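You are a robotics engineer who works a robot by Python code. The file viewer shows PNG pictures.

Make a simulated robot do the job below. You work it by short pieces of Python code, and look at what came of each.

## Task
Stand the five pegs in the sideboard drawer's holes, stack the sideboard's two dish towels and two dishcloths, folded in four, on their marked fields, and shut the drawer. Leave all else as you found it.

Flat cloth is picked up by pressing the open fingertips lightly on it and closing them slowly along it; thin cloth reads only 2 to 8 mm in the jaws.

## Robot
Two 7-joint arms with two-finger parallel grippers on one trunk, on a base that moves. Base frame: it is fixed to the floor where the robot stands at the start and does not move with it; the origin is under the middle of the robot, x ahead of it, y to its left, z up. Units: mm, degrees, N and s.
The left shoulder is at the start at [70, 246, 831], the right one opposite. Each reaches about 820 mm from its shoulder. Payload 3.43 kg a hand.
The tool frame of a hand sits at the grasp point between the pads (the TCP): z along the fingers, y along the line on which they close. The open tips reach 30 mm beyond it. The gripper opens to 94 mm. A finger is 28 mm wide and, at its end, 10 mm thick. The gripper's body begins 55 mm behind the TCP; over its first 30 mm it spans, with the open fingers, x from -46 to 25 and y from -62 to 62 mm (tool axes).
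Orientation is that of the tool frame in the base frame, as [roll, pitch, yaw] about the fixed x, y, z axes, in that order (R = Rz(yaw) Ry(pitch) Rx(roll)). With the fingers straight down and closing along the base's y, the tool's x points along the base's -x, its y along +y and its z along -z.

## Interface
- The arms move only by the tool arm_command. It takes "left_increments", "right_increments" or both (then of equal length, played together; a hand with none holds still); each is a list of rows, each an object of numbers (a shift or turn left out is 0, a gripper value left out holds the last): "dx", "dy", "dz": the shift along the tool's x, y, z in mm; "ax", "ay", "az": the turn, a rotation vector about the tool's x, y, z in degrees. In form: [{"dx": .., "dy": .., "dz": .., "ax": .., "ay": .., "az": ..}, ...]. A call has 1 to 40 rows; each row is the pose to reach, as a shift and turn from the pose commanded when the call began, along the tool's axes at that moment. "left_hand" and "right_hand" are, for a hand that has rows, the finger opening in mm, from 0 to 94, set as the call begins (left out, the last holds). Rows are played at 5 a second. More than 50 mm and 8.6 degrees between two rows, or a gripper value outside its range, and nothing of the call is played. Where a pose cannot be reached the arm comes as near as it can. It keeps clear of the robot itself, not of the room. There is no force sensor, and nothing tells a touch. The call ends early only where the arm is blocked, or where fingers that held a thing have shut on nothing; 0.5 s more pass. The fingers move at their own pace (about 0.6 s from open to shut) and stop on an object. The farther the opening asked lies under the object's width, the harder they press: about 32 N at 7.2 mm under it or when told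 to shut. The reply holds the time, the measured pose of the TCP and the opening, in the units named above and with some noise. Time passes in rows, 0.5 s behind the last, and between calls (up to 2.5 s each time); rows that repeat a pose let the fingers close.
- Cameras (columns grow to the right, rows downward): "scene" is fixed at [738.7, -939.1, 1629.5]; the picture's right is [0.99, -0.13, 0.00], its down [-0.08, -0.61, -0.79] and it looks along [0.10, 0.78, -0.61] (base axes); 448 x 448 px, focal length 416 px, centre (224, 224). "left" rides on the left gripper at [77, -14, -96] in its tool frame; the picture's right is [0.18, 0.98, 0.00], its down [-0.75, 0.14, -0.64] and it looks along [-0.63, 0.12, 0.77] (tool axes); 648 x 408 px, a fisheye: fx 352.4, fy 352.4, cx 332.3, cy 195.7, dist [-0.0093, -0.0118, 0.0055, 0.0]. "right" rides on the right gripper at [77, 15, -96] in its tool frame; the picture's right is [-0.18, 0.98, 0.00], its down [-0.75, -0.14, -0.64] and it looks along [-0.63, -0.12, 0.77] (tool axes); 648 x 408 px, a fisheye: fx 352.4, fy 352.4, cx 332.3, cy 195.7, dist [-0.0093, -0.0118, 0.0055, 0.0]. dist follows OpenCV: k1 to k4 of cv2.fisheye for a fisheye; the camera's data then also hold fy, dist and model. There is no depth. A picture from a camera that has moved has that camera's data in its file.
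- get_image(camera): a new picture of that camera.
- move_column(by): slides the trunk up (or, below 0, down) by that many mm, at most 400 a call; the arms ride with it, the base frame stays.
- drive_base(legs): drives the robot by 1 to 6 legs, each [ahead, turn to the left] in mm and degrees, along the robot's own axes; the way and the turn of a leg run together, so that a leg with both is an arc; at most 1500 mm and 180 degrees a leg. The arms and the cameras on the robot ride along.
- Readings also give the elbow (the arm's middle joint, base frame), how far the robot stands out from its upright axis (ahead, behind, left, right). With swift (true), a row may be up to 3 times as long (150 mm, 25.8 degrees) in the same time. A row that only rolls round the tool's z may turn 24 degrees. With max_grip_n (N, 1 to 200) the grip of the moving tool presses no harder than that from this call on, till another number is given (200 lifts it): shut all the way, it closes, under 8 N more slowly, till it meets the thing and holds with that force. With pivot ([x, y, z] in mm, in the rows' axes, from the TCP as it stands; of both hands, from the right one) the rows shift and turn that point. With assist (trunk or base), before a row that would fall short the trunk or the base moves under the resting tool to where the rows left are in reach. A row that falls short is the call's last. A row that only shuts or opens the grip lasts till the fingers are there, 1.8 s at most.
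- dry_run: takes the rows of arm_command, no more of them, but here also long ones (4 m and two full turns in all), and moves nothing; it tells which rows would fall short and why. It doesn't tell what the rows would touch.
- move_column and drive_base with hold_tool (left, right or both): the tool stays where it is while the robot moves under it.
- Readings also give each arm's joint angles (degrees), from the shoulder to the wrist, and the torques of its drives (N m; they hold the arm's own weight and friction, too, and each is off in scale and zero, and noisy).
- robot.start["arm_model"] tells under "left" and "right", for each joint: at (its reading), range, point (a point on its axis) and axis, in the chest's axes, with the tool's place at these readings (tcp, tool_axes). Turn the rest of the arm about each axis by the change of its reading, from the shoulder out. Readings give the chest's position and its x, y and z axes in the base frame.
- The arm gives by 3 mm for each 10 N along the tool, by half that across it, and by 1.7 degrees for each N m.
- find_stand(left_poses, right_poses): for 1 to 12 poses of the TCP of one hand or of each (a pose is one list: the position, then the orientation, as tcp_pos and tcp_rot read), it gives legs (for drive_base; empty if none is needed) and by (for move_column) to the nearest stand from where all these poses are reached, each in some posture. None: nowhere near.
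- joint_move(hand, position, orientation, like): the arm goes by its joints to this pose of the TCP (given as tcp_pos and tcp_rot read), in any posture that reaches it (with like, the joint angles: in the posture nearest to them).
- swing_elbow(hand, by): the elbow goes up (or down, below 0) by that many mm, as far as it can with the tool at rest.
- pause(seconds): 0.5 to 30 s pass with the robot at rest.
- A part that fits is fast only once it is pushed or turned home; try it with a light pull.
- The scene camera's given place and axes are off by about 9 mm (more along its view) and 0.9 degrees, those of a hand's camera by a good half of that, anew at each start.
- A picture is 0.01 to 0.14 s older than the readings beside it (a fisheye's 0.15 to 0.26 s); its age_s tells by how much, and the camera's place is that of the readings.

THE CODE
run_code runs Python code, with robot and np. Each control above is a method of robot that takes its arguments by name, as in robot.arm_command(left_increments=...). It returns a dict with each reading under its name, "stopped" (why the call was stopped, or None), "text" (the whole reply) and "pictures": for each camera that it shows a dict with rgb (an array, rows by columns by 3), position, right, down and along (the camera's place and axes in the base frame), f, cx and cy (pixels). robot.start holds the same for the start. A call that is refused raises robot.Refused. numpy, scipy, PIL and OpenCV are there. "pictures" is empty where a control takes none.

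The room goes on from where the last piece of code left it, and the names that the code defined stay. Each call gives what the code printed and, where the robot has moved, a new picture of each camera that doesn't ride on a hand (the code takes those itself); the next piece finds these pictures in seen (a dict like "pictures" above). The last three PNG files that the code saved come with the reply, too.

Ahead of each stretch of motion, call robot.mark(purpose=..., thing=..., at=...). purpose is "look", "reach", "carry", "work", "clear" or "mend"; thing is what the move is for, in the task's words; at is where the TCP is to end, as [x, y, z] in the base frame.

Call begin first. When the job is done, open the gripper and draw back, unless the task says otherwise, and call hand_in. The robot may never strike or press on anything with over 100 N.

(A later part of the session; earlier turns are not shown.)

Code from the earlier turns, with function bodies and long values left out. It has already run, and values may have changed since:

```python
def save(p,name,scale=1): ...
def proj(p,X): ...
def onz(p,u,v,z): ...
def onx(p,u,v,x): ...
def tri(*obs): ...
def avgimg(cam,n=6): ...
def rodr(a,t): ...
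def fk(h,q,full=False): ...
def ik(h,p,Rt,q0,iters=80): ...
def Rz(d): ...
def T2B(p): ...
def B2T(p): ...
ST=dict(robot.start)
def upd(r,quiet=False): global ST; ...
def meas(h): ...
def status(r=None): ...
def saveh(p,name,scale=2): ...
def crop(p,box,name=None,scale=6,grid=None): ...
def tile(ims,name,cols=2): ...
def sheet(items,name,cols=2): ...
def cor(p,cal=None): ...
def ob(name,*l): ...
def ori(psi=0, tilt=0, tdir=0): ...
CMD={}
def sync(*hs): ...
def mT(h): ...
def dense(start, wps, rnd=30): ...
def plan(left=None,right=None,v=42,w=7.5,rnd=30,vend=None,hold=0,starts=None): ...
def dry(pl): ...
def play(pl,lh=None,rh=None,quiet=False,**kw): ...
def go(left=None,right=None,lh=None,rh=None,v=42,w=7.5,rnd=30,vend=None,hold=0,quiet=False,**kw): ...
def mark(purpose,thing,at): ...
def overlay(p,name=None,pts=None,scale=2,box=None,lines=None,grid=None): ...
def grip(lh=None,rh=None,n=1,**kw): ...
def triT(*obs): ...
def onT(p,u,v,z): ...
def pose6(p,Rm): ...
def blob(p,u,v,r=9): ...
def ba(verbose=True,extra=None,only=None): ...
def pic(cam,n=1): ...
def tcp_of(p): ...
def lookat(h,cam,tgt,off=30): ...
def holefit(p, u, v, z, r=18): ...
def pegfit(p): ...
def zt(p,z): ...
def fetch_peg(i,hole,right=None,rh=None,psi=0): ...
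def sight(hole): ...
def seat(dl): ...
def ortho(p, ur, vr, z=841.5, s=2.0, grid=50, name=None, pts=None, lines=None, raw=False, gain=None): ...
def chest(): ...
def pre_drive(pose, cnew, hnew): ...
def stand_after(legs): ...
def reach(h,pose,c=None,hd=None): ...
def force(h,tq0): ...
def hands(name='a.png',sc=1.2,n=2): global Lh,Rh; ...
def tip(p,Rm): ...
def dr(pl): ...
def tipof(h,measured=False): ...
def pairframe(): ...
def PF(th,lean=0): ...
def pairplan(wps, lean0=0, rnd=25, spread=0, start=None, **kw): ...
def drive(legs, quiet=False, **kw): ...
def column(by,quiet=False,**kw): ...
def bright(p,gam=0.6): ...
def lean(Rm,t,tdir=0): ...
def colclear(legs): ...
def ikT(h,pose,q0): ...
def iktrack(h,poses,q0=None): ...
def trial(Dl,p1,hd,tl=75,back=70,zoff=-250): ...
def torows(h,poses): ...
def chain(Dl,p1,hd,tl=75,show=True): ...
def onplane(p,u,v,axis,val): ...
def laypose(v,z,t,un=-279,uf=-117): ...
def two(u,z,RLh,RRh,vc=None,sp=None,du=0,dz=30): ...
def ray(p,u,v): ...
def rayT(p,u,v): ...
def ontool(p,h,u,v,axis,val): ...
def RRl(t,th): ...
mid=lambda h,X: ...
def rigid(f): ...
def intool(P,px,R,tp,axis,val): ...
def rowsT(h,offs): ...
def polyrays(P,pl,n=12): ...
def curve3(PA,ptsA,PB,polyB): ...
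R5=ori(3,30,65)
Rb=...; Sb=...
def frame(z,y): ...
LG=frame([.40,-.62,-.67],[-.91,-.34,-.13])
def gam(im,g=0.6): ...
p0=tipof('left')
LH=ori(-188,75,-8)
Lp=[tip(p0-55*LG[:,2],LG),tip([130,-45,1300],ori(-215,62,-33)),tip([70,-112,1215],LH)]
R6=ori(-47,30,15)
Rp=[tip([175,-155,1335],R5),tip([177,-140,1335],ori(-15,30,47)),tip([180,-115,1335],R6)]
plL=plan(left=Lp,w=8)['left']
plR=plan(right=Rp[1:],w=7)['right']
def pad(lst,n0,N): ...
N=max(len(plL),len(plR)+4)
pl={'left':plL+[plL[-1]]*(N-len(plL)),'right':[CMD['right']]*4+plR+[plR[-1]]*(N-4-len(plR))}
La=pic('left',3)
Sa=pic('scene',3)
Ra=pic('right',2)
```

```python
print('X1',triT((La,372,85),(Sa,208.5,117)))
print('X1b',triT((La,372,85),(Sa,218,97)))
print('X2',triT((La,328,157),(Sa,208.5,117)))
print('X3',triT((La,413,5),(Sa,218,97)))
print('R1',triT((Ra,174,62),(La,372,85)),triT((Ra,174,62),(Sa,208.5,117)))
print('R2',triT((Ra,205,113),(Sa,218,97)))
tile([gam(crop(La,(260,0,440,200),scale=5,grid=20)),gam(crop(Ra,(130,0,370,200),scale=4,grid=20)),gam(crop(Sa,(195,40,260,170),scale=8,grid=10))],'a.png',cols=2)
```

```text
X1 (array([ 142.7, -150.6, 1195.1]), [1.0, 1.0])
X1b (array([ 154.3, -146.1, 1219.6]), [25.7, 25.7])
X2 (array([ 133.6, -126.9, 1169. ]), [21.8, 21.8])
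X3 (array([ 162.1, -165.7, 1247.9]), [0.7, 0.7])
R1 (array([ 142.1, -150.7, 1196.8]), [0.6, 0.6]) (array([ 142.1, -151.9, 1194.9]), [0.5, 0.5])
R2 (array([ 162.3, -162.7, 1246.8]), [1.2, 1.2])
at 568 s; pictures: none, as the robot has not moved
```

View /workdir/runs/start0/a.png

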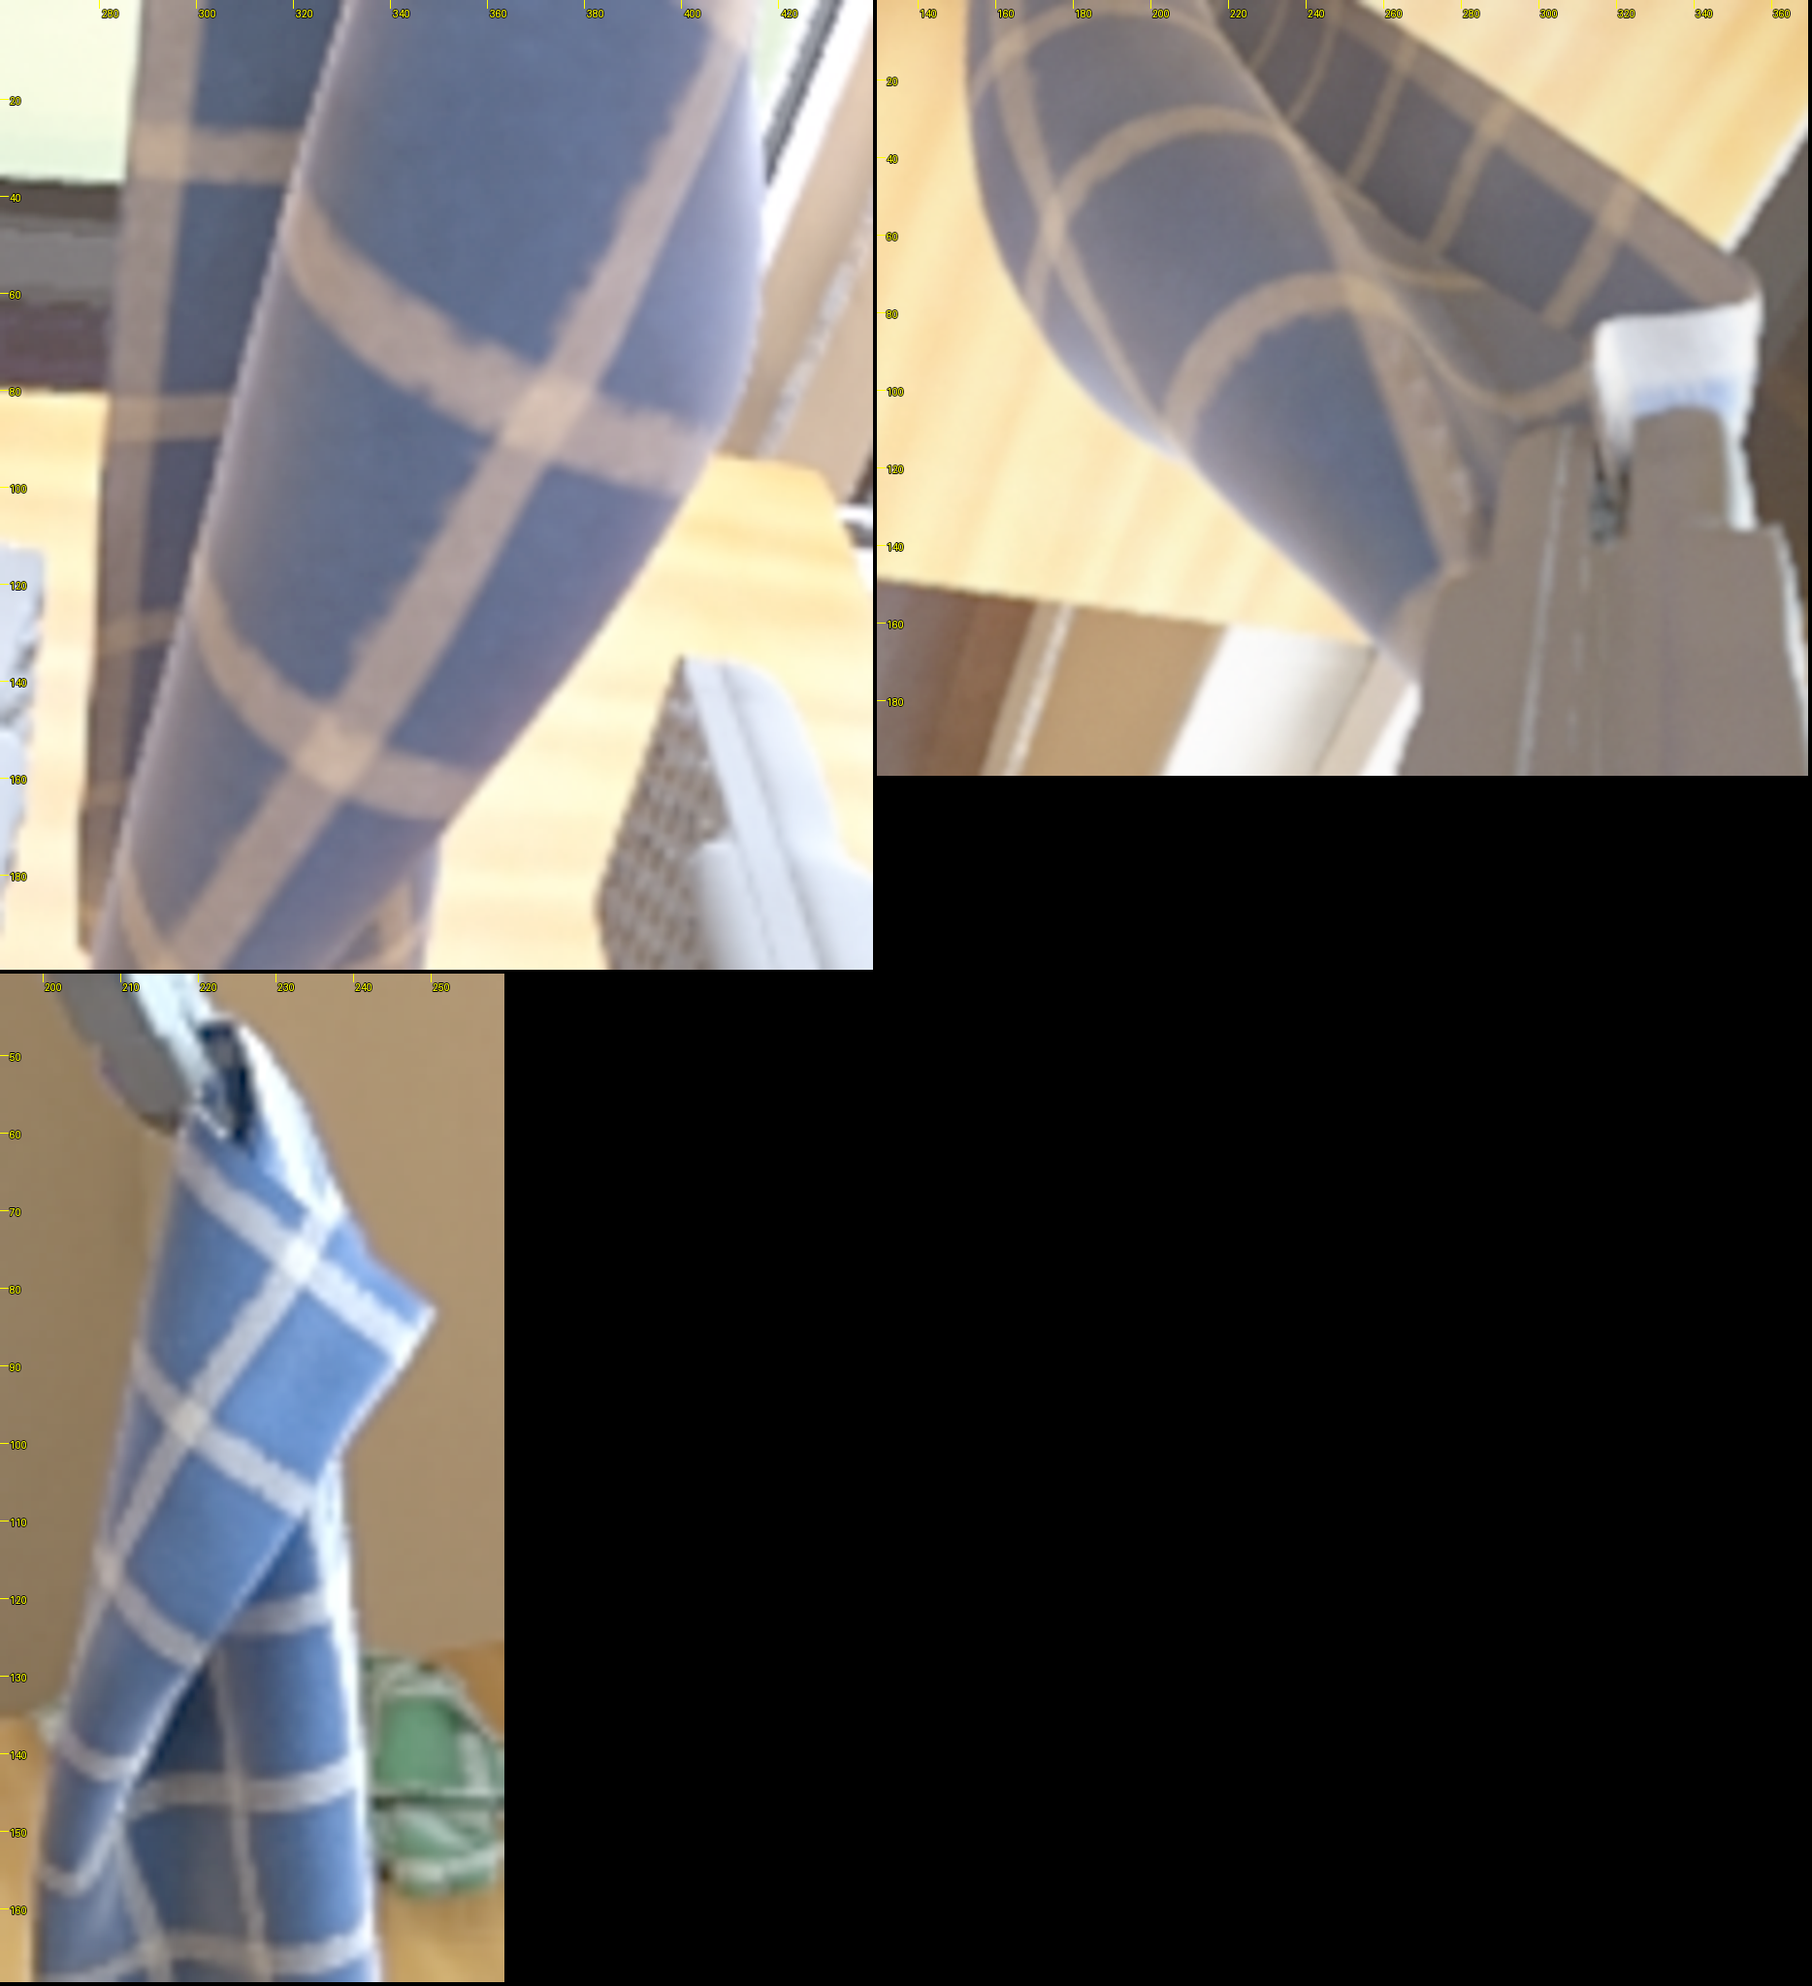

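```python
c=curve3(La,[(319,47),(325,60),(345,76),(372,85)],Ra,[(170,80),(174,58),(183,44),(200,32),(218,29),(232,34),(240,42),(262,66)])
c=curve3(Ra,[(205,110),(215,88),(230,76),(252,72),(268,85),(290,103)],La,[(413,5),(380,-8),(350,-25),(338,-40),(337,-50)])
print(triT((Ra,318,50),(La,293,32)),triT((Ra,288,32),(La,288,85)))
```

```text
(319, 47) [ 157.9 -115.7 1210.3] [0.0, 0.0] [216.5  29.2]
(325, 60) [ 154.6 -120.3 1203.1] [0.1, 0.1] [207.5  30.8]
(345, 76) [ 144.7 -132.6 1199.4] [0.0, 0.0] [187.2  41. ]
(372, 85) [ 141.  -149.6 1197.5] [0.1, 0.1] [173.7  59.8]
(205, 110) [ 159.1 -159.  1249.3] [0.1, 0.1] [404.8   1.8]
(215, 88) [ 157.6 -141.  1253.5] [0.1, 0.1] [377.5  -9.4]
(230, 76) [ 161.9 -129.6 1256.9] [0.1, 0.1] [357.5 -20.8]
(252, 72) [ 173.  -122.7 1259.2] [0.1, 0.1] [344.  -32.5]
(268, 85) [ 194.4 -131.7 1247.6] [0.0, 0.0] [350. -25.]
(290, 103) [ 227.7 -145.1 1233.6] [0.0, 0.0] [357.5 -20.8]
(array([ 287.4, -110.9, 1146.8]), [2.4, 2.4]) (array([ 284.1, -114.5, 1080.5]), [3.9, 3.9])
at 568 s; pictures: none, as the robot has not moved
```

```python
LH=ori(-42-180,78,-42); zz=LH[:,2]
Pc=np.array([155.5,-121,1212.])
gp=Pc+17*zz
pl=plan(left=[tip(gp-55*zz,LH),tip(gp,LH)],v=35,vend=15)
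if dr(pl):
    mark('mend','blue towel',list(gp))
    r=play(pl,lh=50)
    La=pic('left',3); Ra=pic('right',2)
    tile([gam(crop(La,(220,0,460,260),scale=3.5,grid=20)),gam(crop(Ra,(130,0,370,200),scale=4,grid=20))],'a.png',cols=2)
```

```text
8 rows: every row is in reach
left T [ 146.6 -112.6 1213.9] z [0.73, -0.65, -0.21] y [-0.67, -0.75, 0.0] gap 48.8 q [95, 49, 85, 126, -151, -41, -91]
right T [ 166.1 -119.  1360.7] z [0.49, 0.13, -0.86] y [0.61, 0.66, 0.44] gap 2.2 q [167, -7, 29, 80, 8, -66, 98]
t 570.0 chest T [-376.8 -119.3 1253.2] hd 0.66
rows 8 err {'left': array([ 0.6, -0.1, -0.8])} {'left': np.float64(0.3)}
at 570 s; pictures: scene, a.png
```

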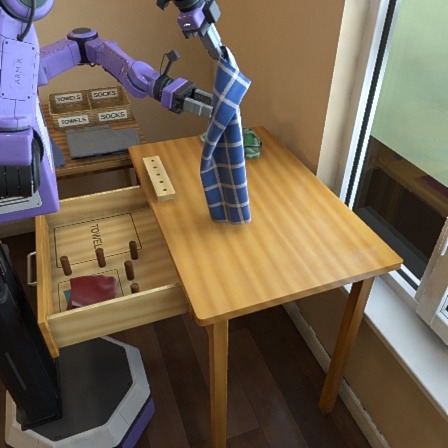

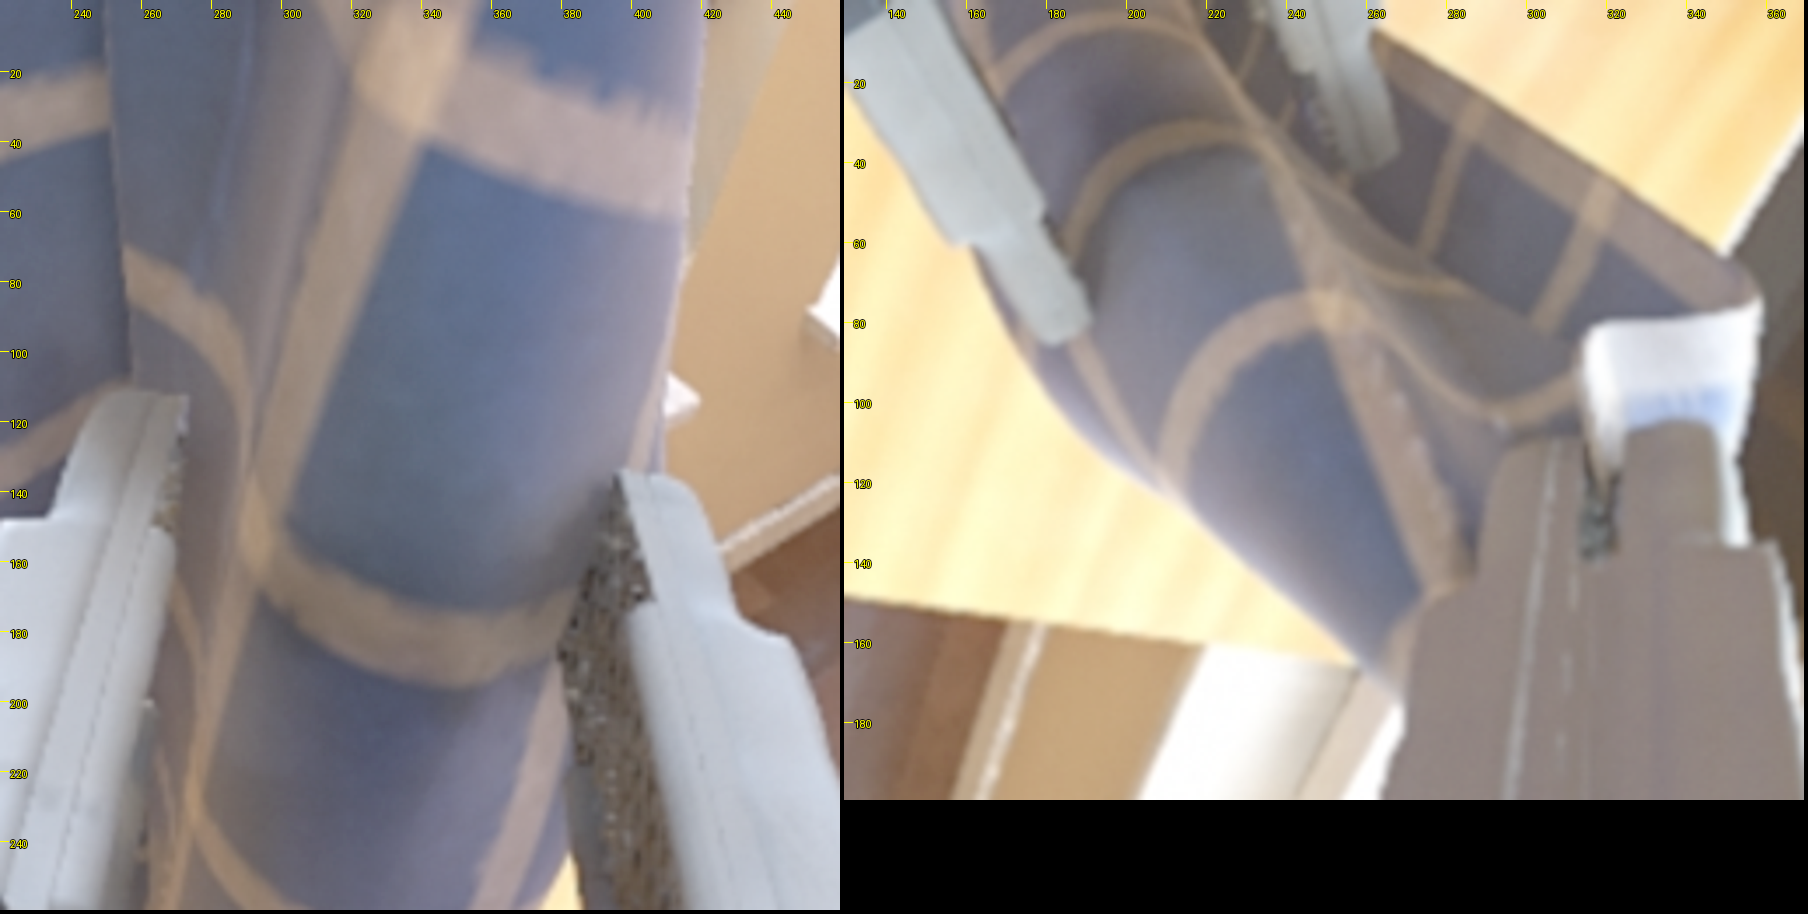

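```python
p0=tipof('left')
r=go(left=[tip(p0+LH@np.array([0,0,5]),LH)],lh=0,v=10,hold=5,max_grip_n=30)
La=pic('left',3); Ra=pic('right',2)
tile([gam(crop(La,(220,0,460,260),scale=3.5,grid=20)),gam(crop(Ra,(130,0,370,200),scale=4,grid=20))],'a.png',cols=2)
```

```text
left T [ 150.3 -115.9 1212.9] z [0.73, -0.65, -0.21] y [-0.66, -0.75, 0.0] gap 3.3 q [95, 48, 85, 125, -151, -41, -91]
right T [ 166.3 -119.4 1360.4] z [0.49, 0.13, -0.86] y [0.61, 0.66, 0.44] gap 2.2 q [167, -7, 29, 80, 8, -66, 98]
t 572.2 chest T [-376.7 -119.6 1253.2] hd 0.66
rows 7 err {'left': array([ 0.6, -0.1, -0.8])} {'left': np.float64(0.4)}
at 572 s; pictures: scene, a.png
```

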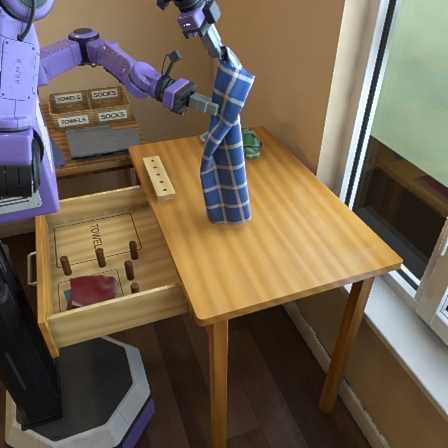

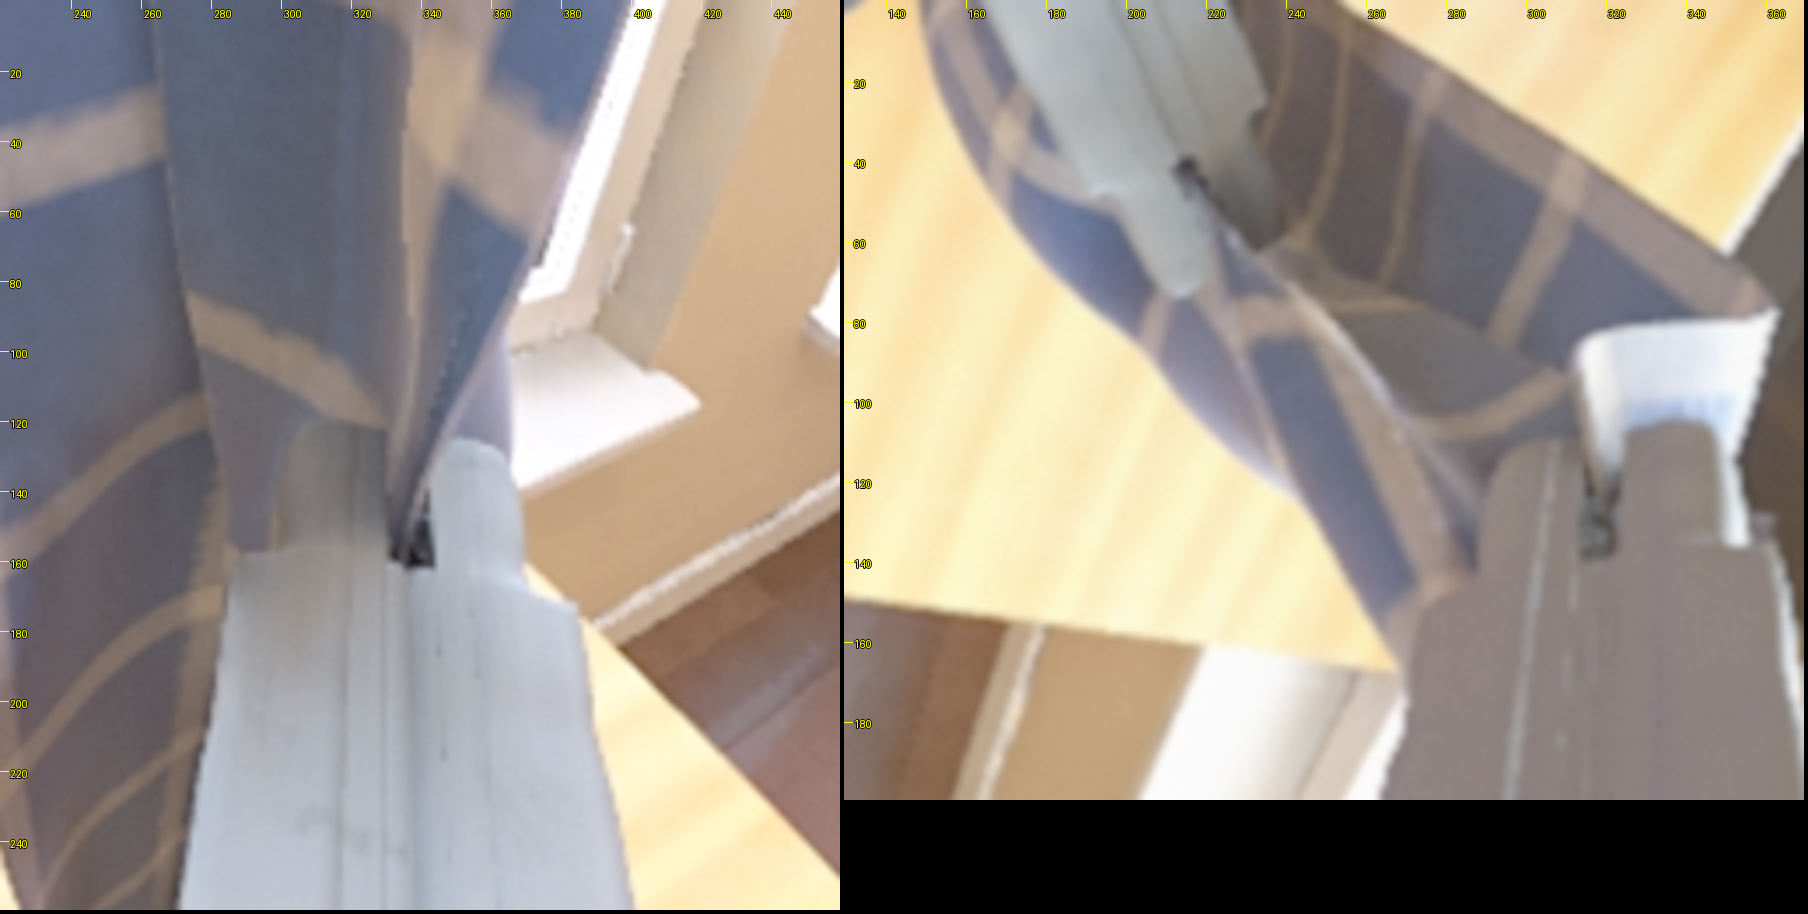

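```python
p0=tipof('left'); pr=tipof('right'); print(p0,np.linalg.norm(p0-pr))
tq0=np.array(ST['left_joint torques']),np.array(ST['right_joint torques'])
p1=np.array([148,-108,1183.]); print(np.linalg.norm(p1-pr))
r=go(left=[tip(p1,LH)],v=10,hold=1,max_grip_n=12)
print(np.round(np.array(ST['left_joint torques'])-tq0[0],1),np.round(np.array(ST['right_joint torques'])-tq0[1],1))
La=pic('left',2); Ra=pic('right',2); Sa=pic('scene',2)
tile([gam(overlay(La,scale=1.4),.7),gam(overlay(Ra,scale=1.4),.7),crop(Sa,(170,20,280,240),scale=4,grid=20)],'a.png',cols=2)
```

```text
[ 171.5 -135.4 1207.4] 129.4745317440374
155.48954948806045
left T [ 128.2  -89.5 1195.3] z [0.74, -0.65, -0.19] y [-0.66, -0.75, -0.0] gap 3.3 q [90, 55, 86, 132, -158, -40, -90]
right T [ 165.6 -118.1 1353.9] z [0.47, 0.13, -0.87] y [0.62, 0.65, 0.43] gap 2.2 q [166, -7, 29, 81, 9, -66, 99]
t 576.5 chest T [-376.7 -119.6 1252.7] hd 0.66
rows 8 err {'left': array([ 2.1, -1.2,  6.1])} {'left': np.float64(1.32)}
[-8.2  0.5 -9.7  2.4  1.9  0.2  0. ] [ 6.4  4.2 -2.3 -7.4 -1.4  1.  -0.2]
at 577 s; pictures: scene, a.png
```

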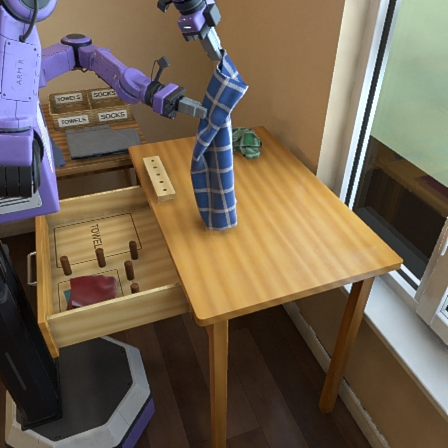

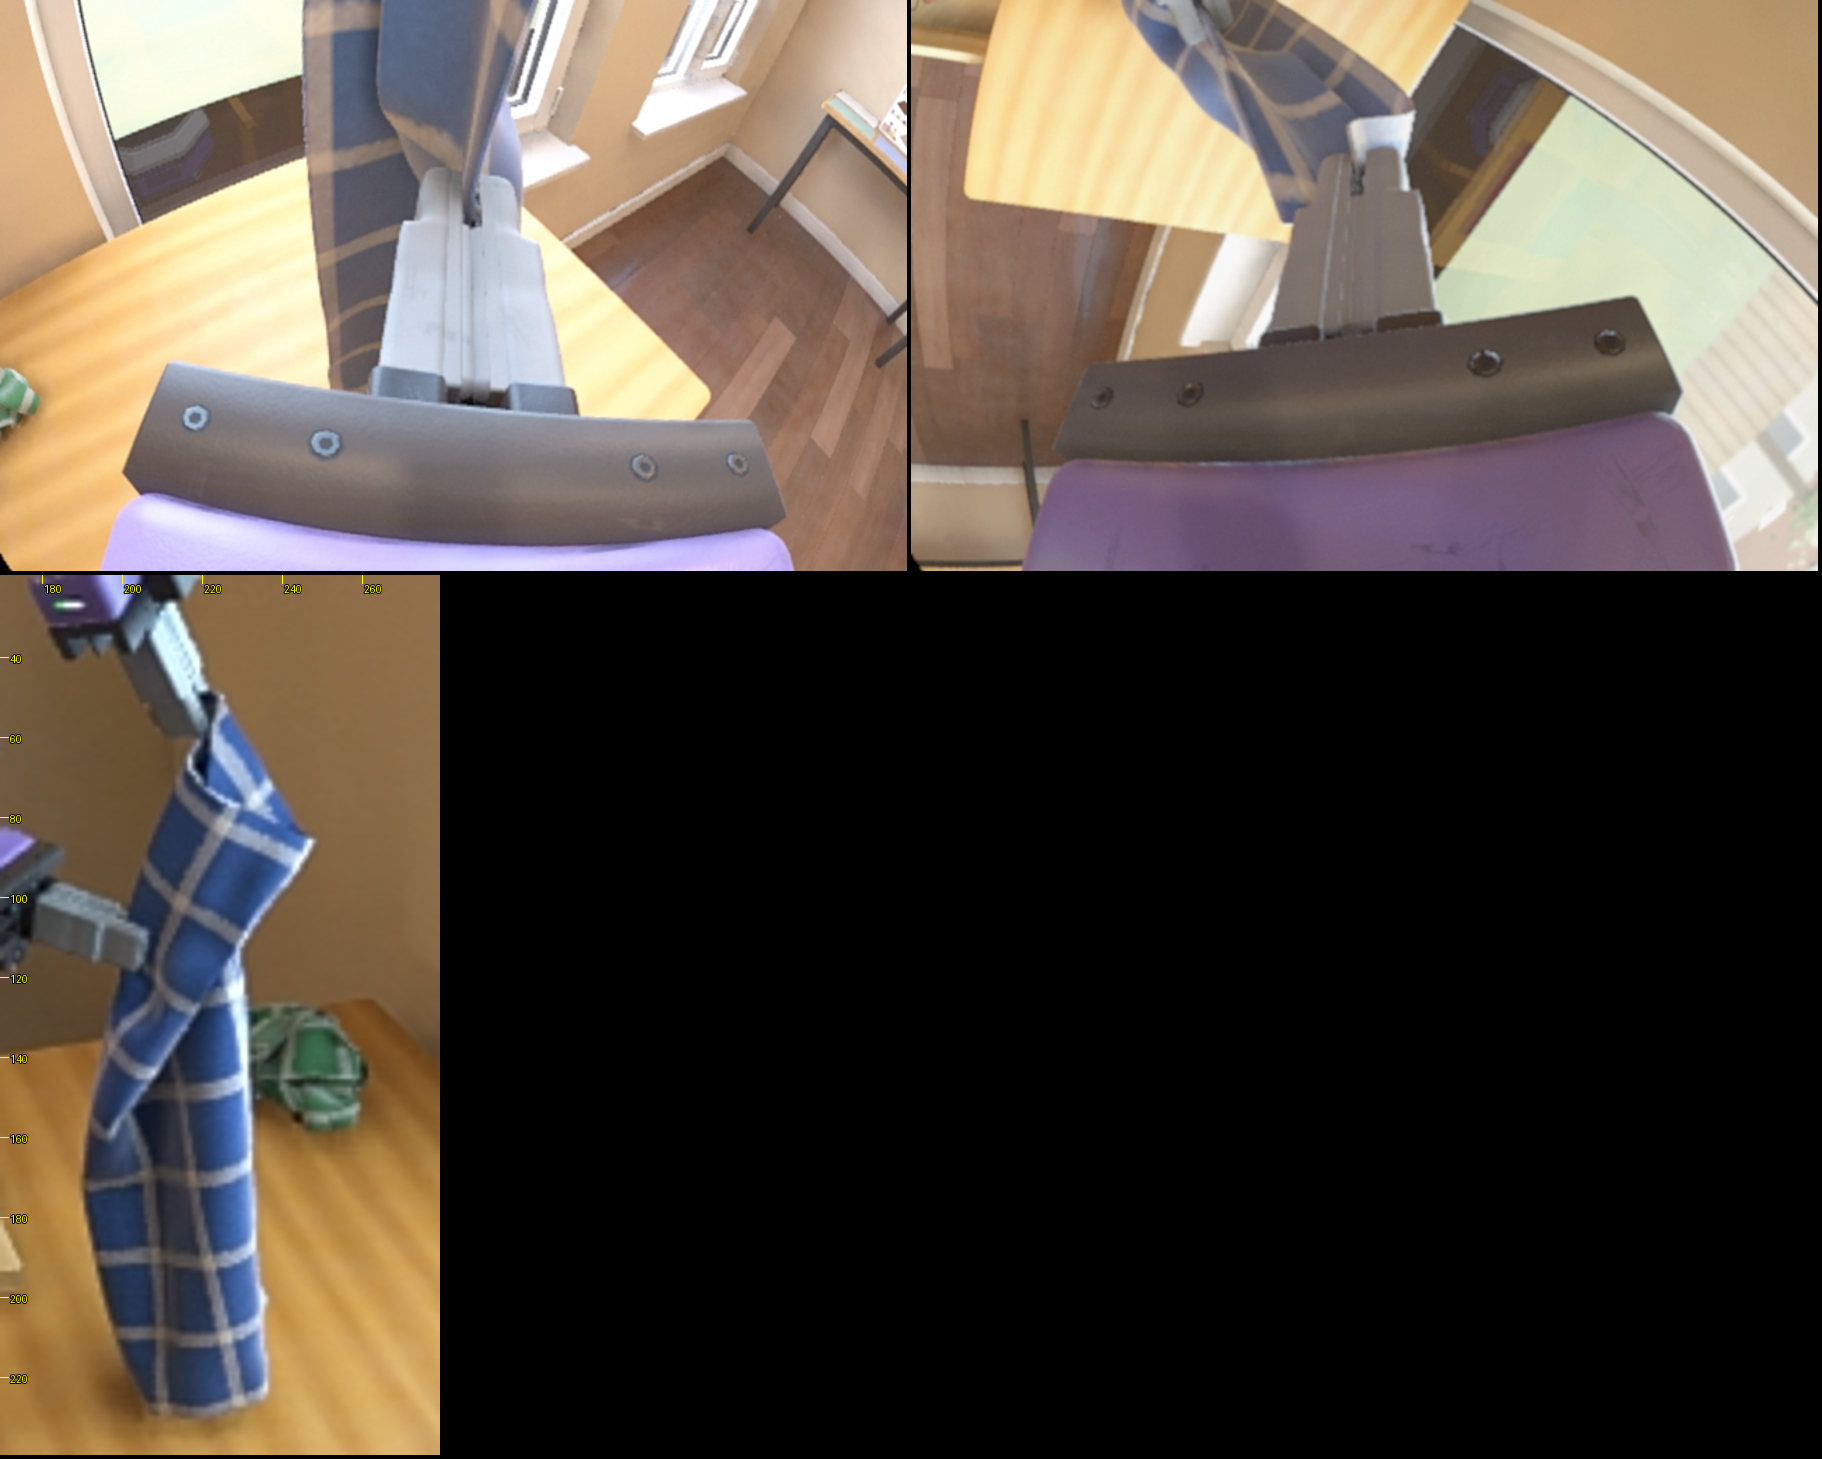

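```python
Sa=pic('scene',5); Ra=pic('right',3); La=pic('left',3)
tile([gam(crop(Sa,(195,35,255,125),scale=11,grid=10),.75),gam(crop(Ra,(150,0,370,180),scale=5,grid=20),.7)],'a.png',cols=2)
gam(crop(La,(200,0,400,200),scale=5,grid=20),.7).save('b.png')
```

```text
at 577 s; pictures: a.png, b.png
```

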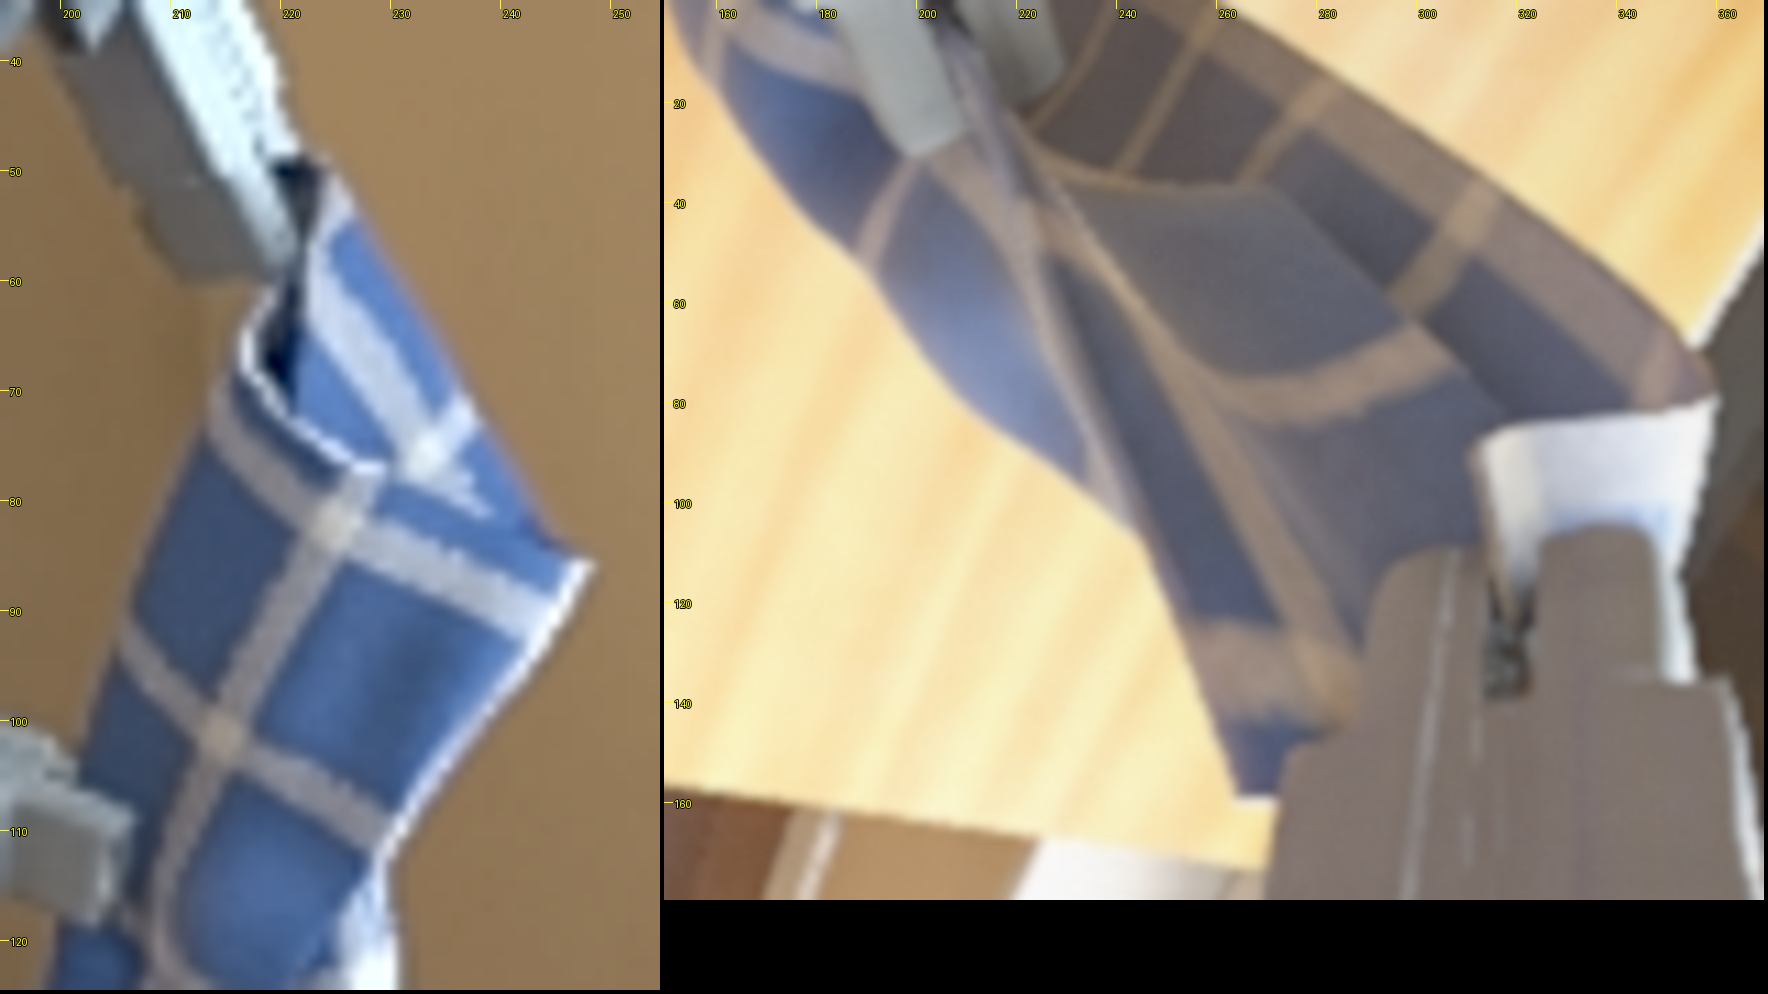

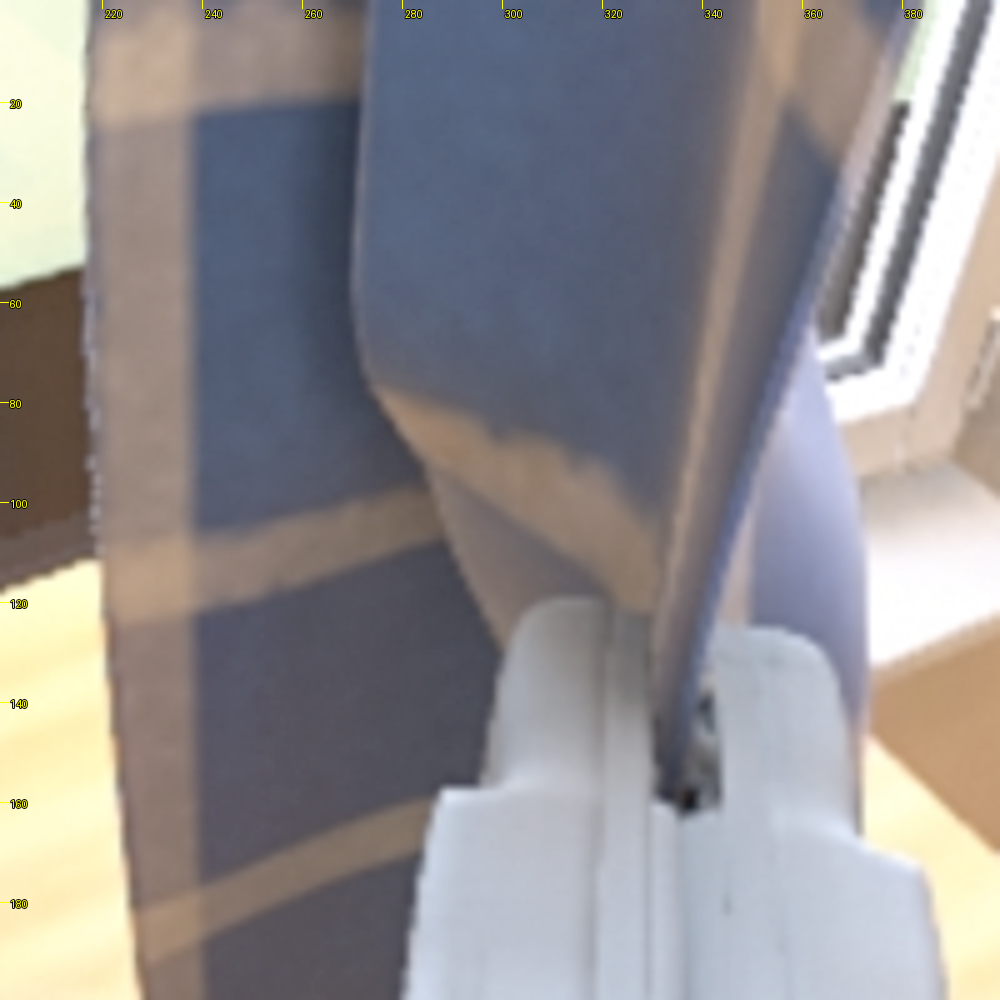

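```python
p0=tipof('left')
mark('mend','blue towel',list(p0-70*zz))
r=go(left=[tip(p0-70*zz,LH)],lh=50,v=14,max_grip_n=200)
robot.pause(seconds=0.8)
La=pic('left',2); Ra=pic('right',2); Sa=pic('scene',3)
tile([gam(overlay(La,scale=1.4),.7),gam(overlay(Ra,scale=1.4),.7),crop(Sa,(170,20,280,240),scale=4,grid=20)],'a.png',cols=2)
```

```text
left T [  77.7  -43.1 1203.4] z [0.73, -0.66, -0.21] y [-0.67, -0.74, -0.0] gap 49.9 q [95, 70, 83, 144, -152, -37, -96]
right T [ 166.3 -119.4 1360.6] z [0.49, 0.13, -0.86] y [0.61, 0.66, 0.44] gap 2.2 q [167, -7, 29, 80, 8, -66, 99]
t 579.0 chest T [-376.6 -119.5 1252.7] hd 0.66
rows 7 err {'left': array([ 2.4, -0.5, -0.4])} {'left': np.float64(0.24)}
at 580 s; pictures: scene, a.png
```

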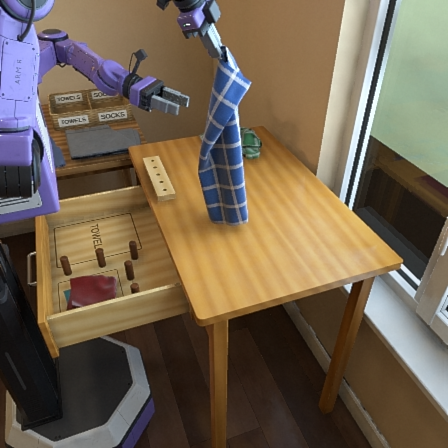

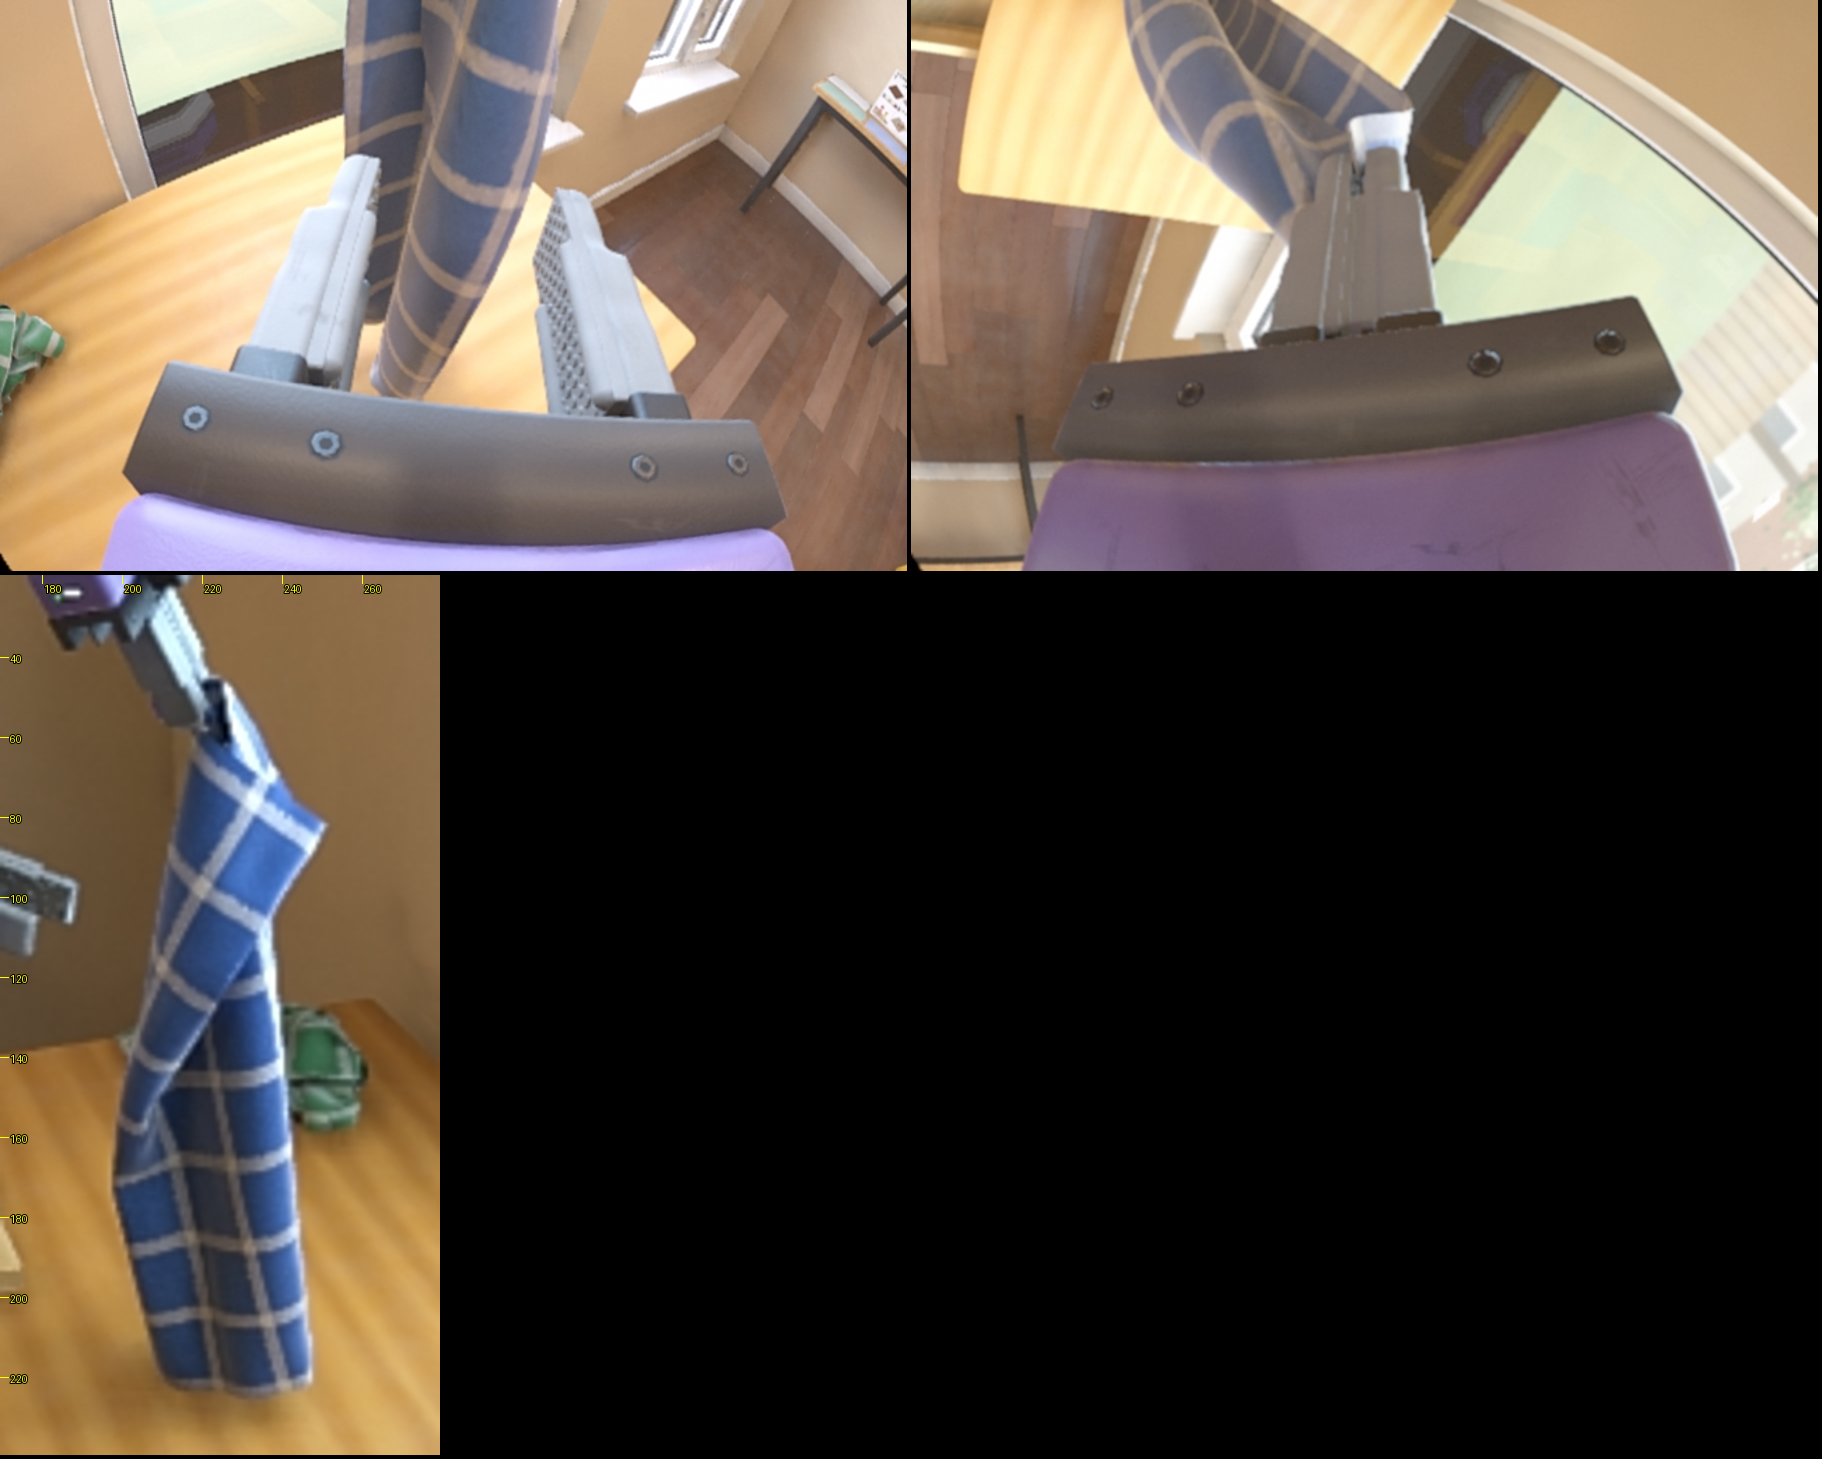

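```python
La=pic('left',4); Ra=pic('right',3)
tile([gam(crop(La,(230,0,410,200),scale=5,grid=20),.7),gam(crop(Ra,(150,0,370,180),scale=4.5,grid=20),.7)],'a.png',cols=2)
```

```text
at 581 s; pictures: a.png
```

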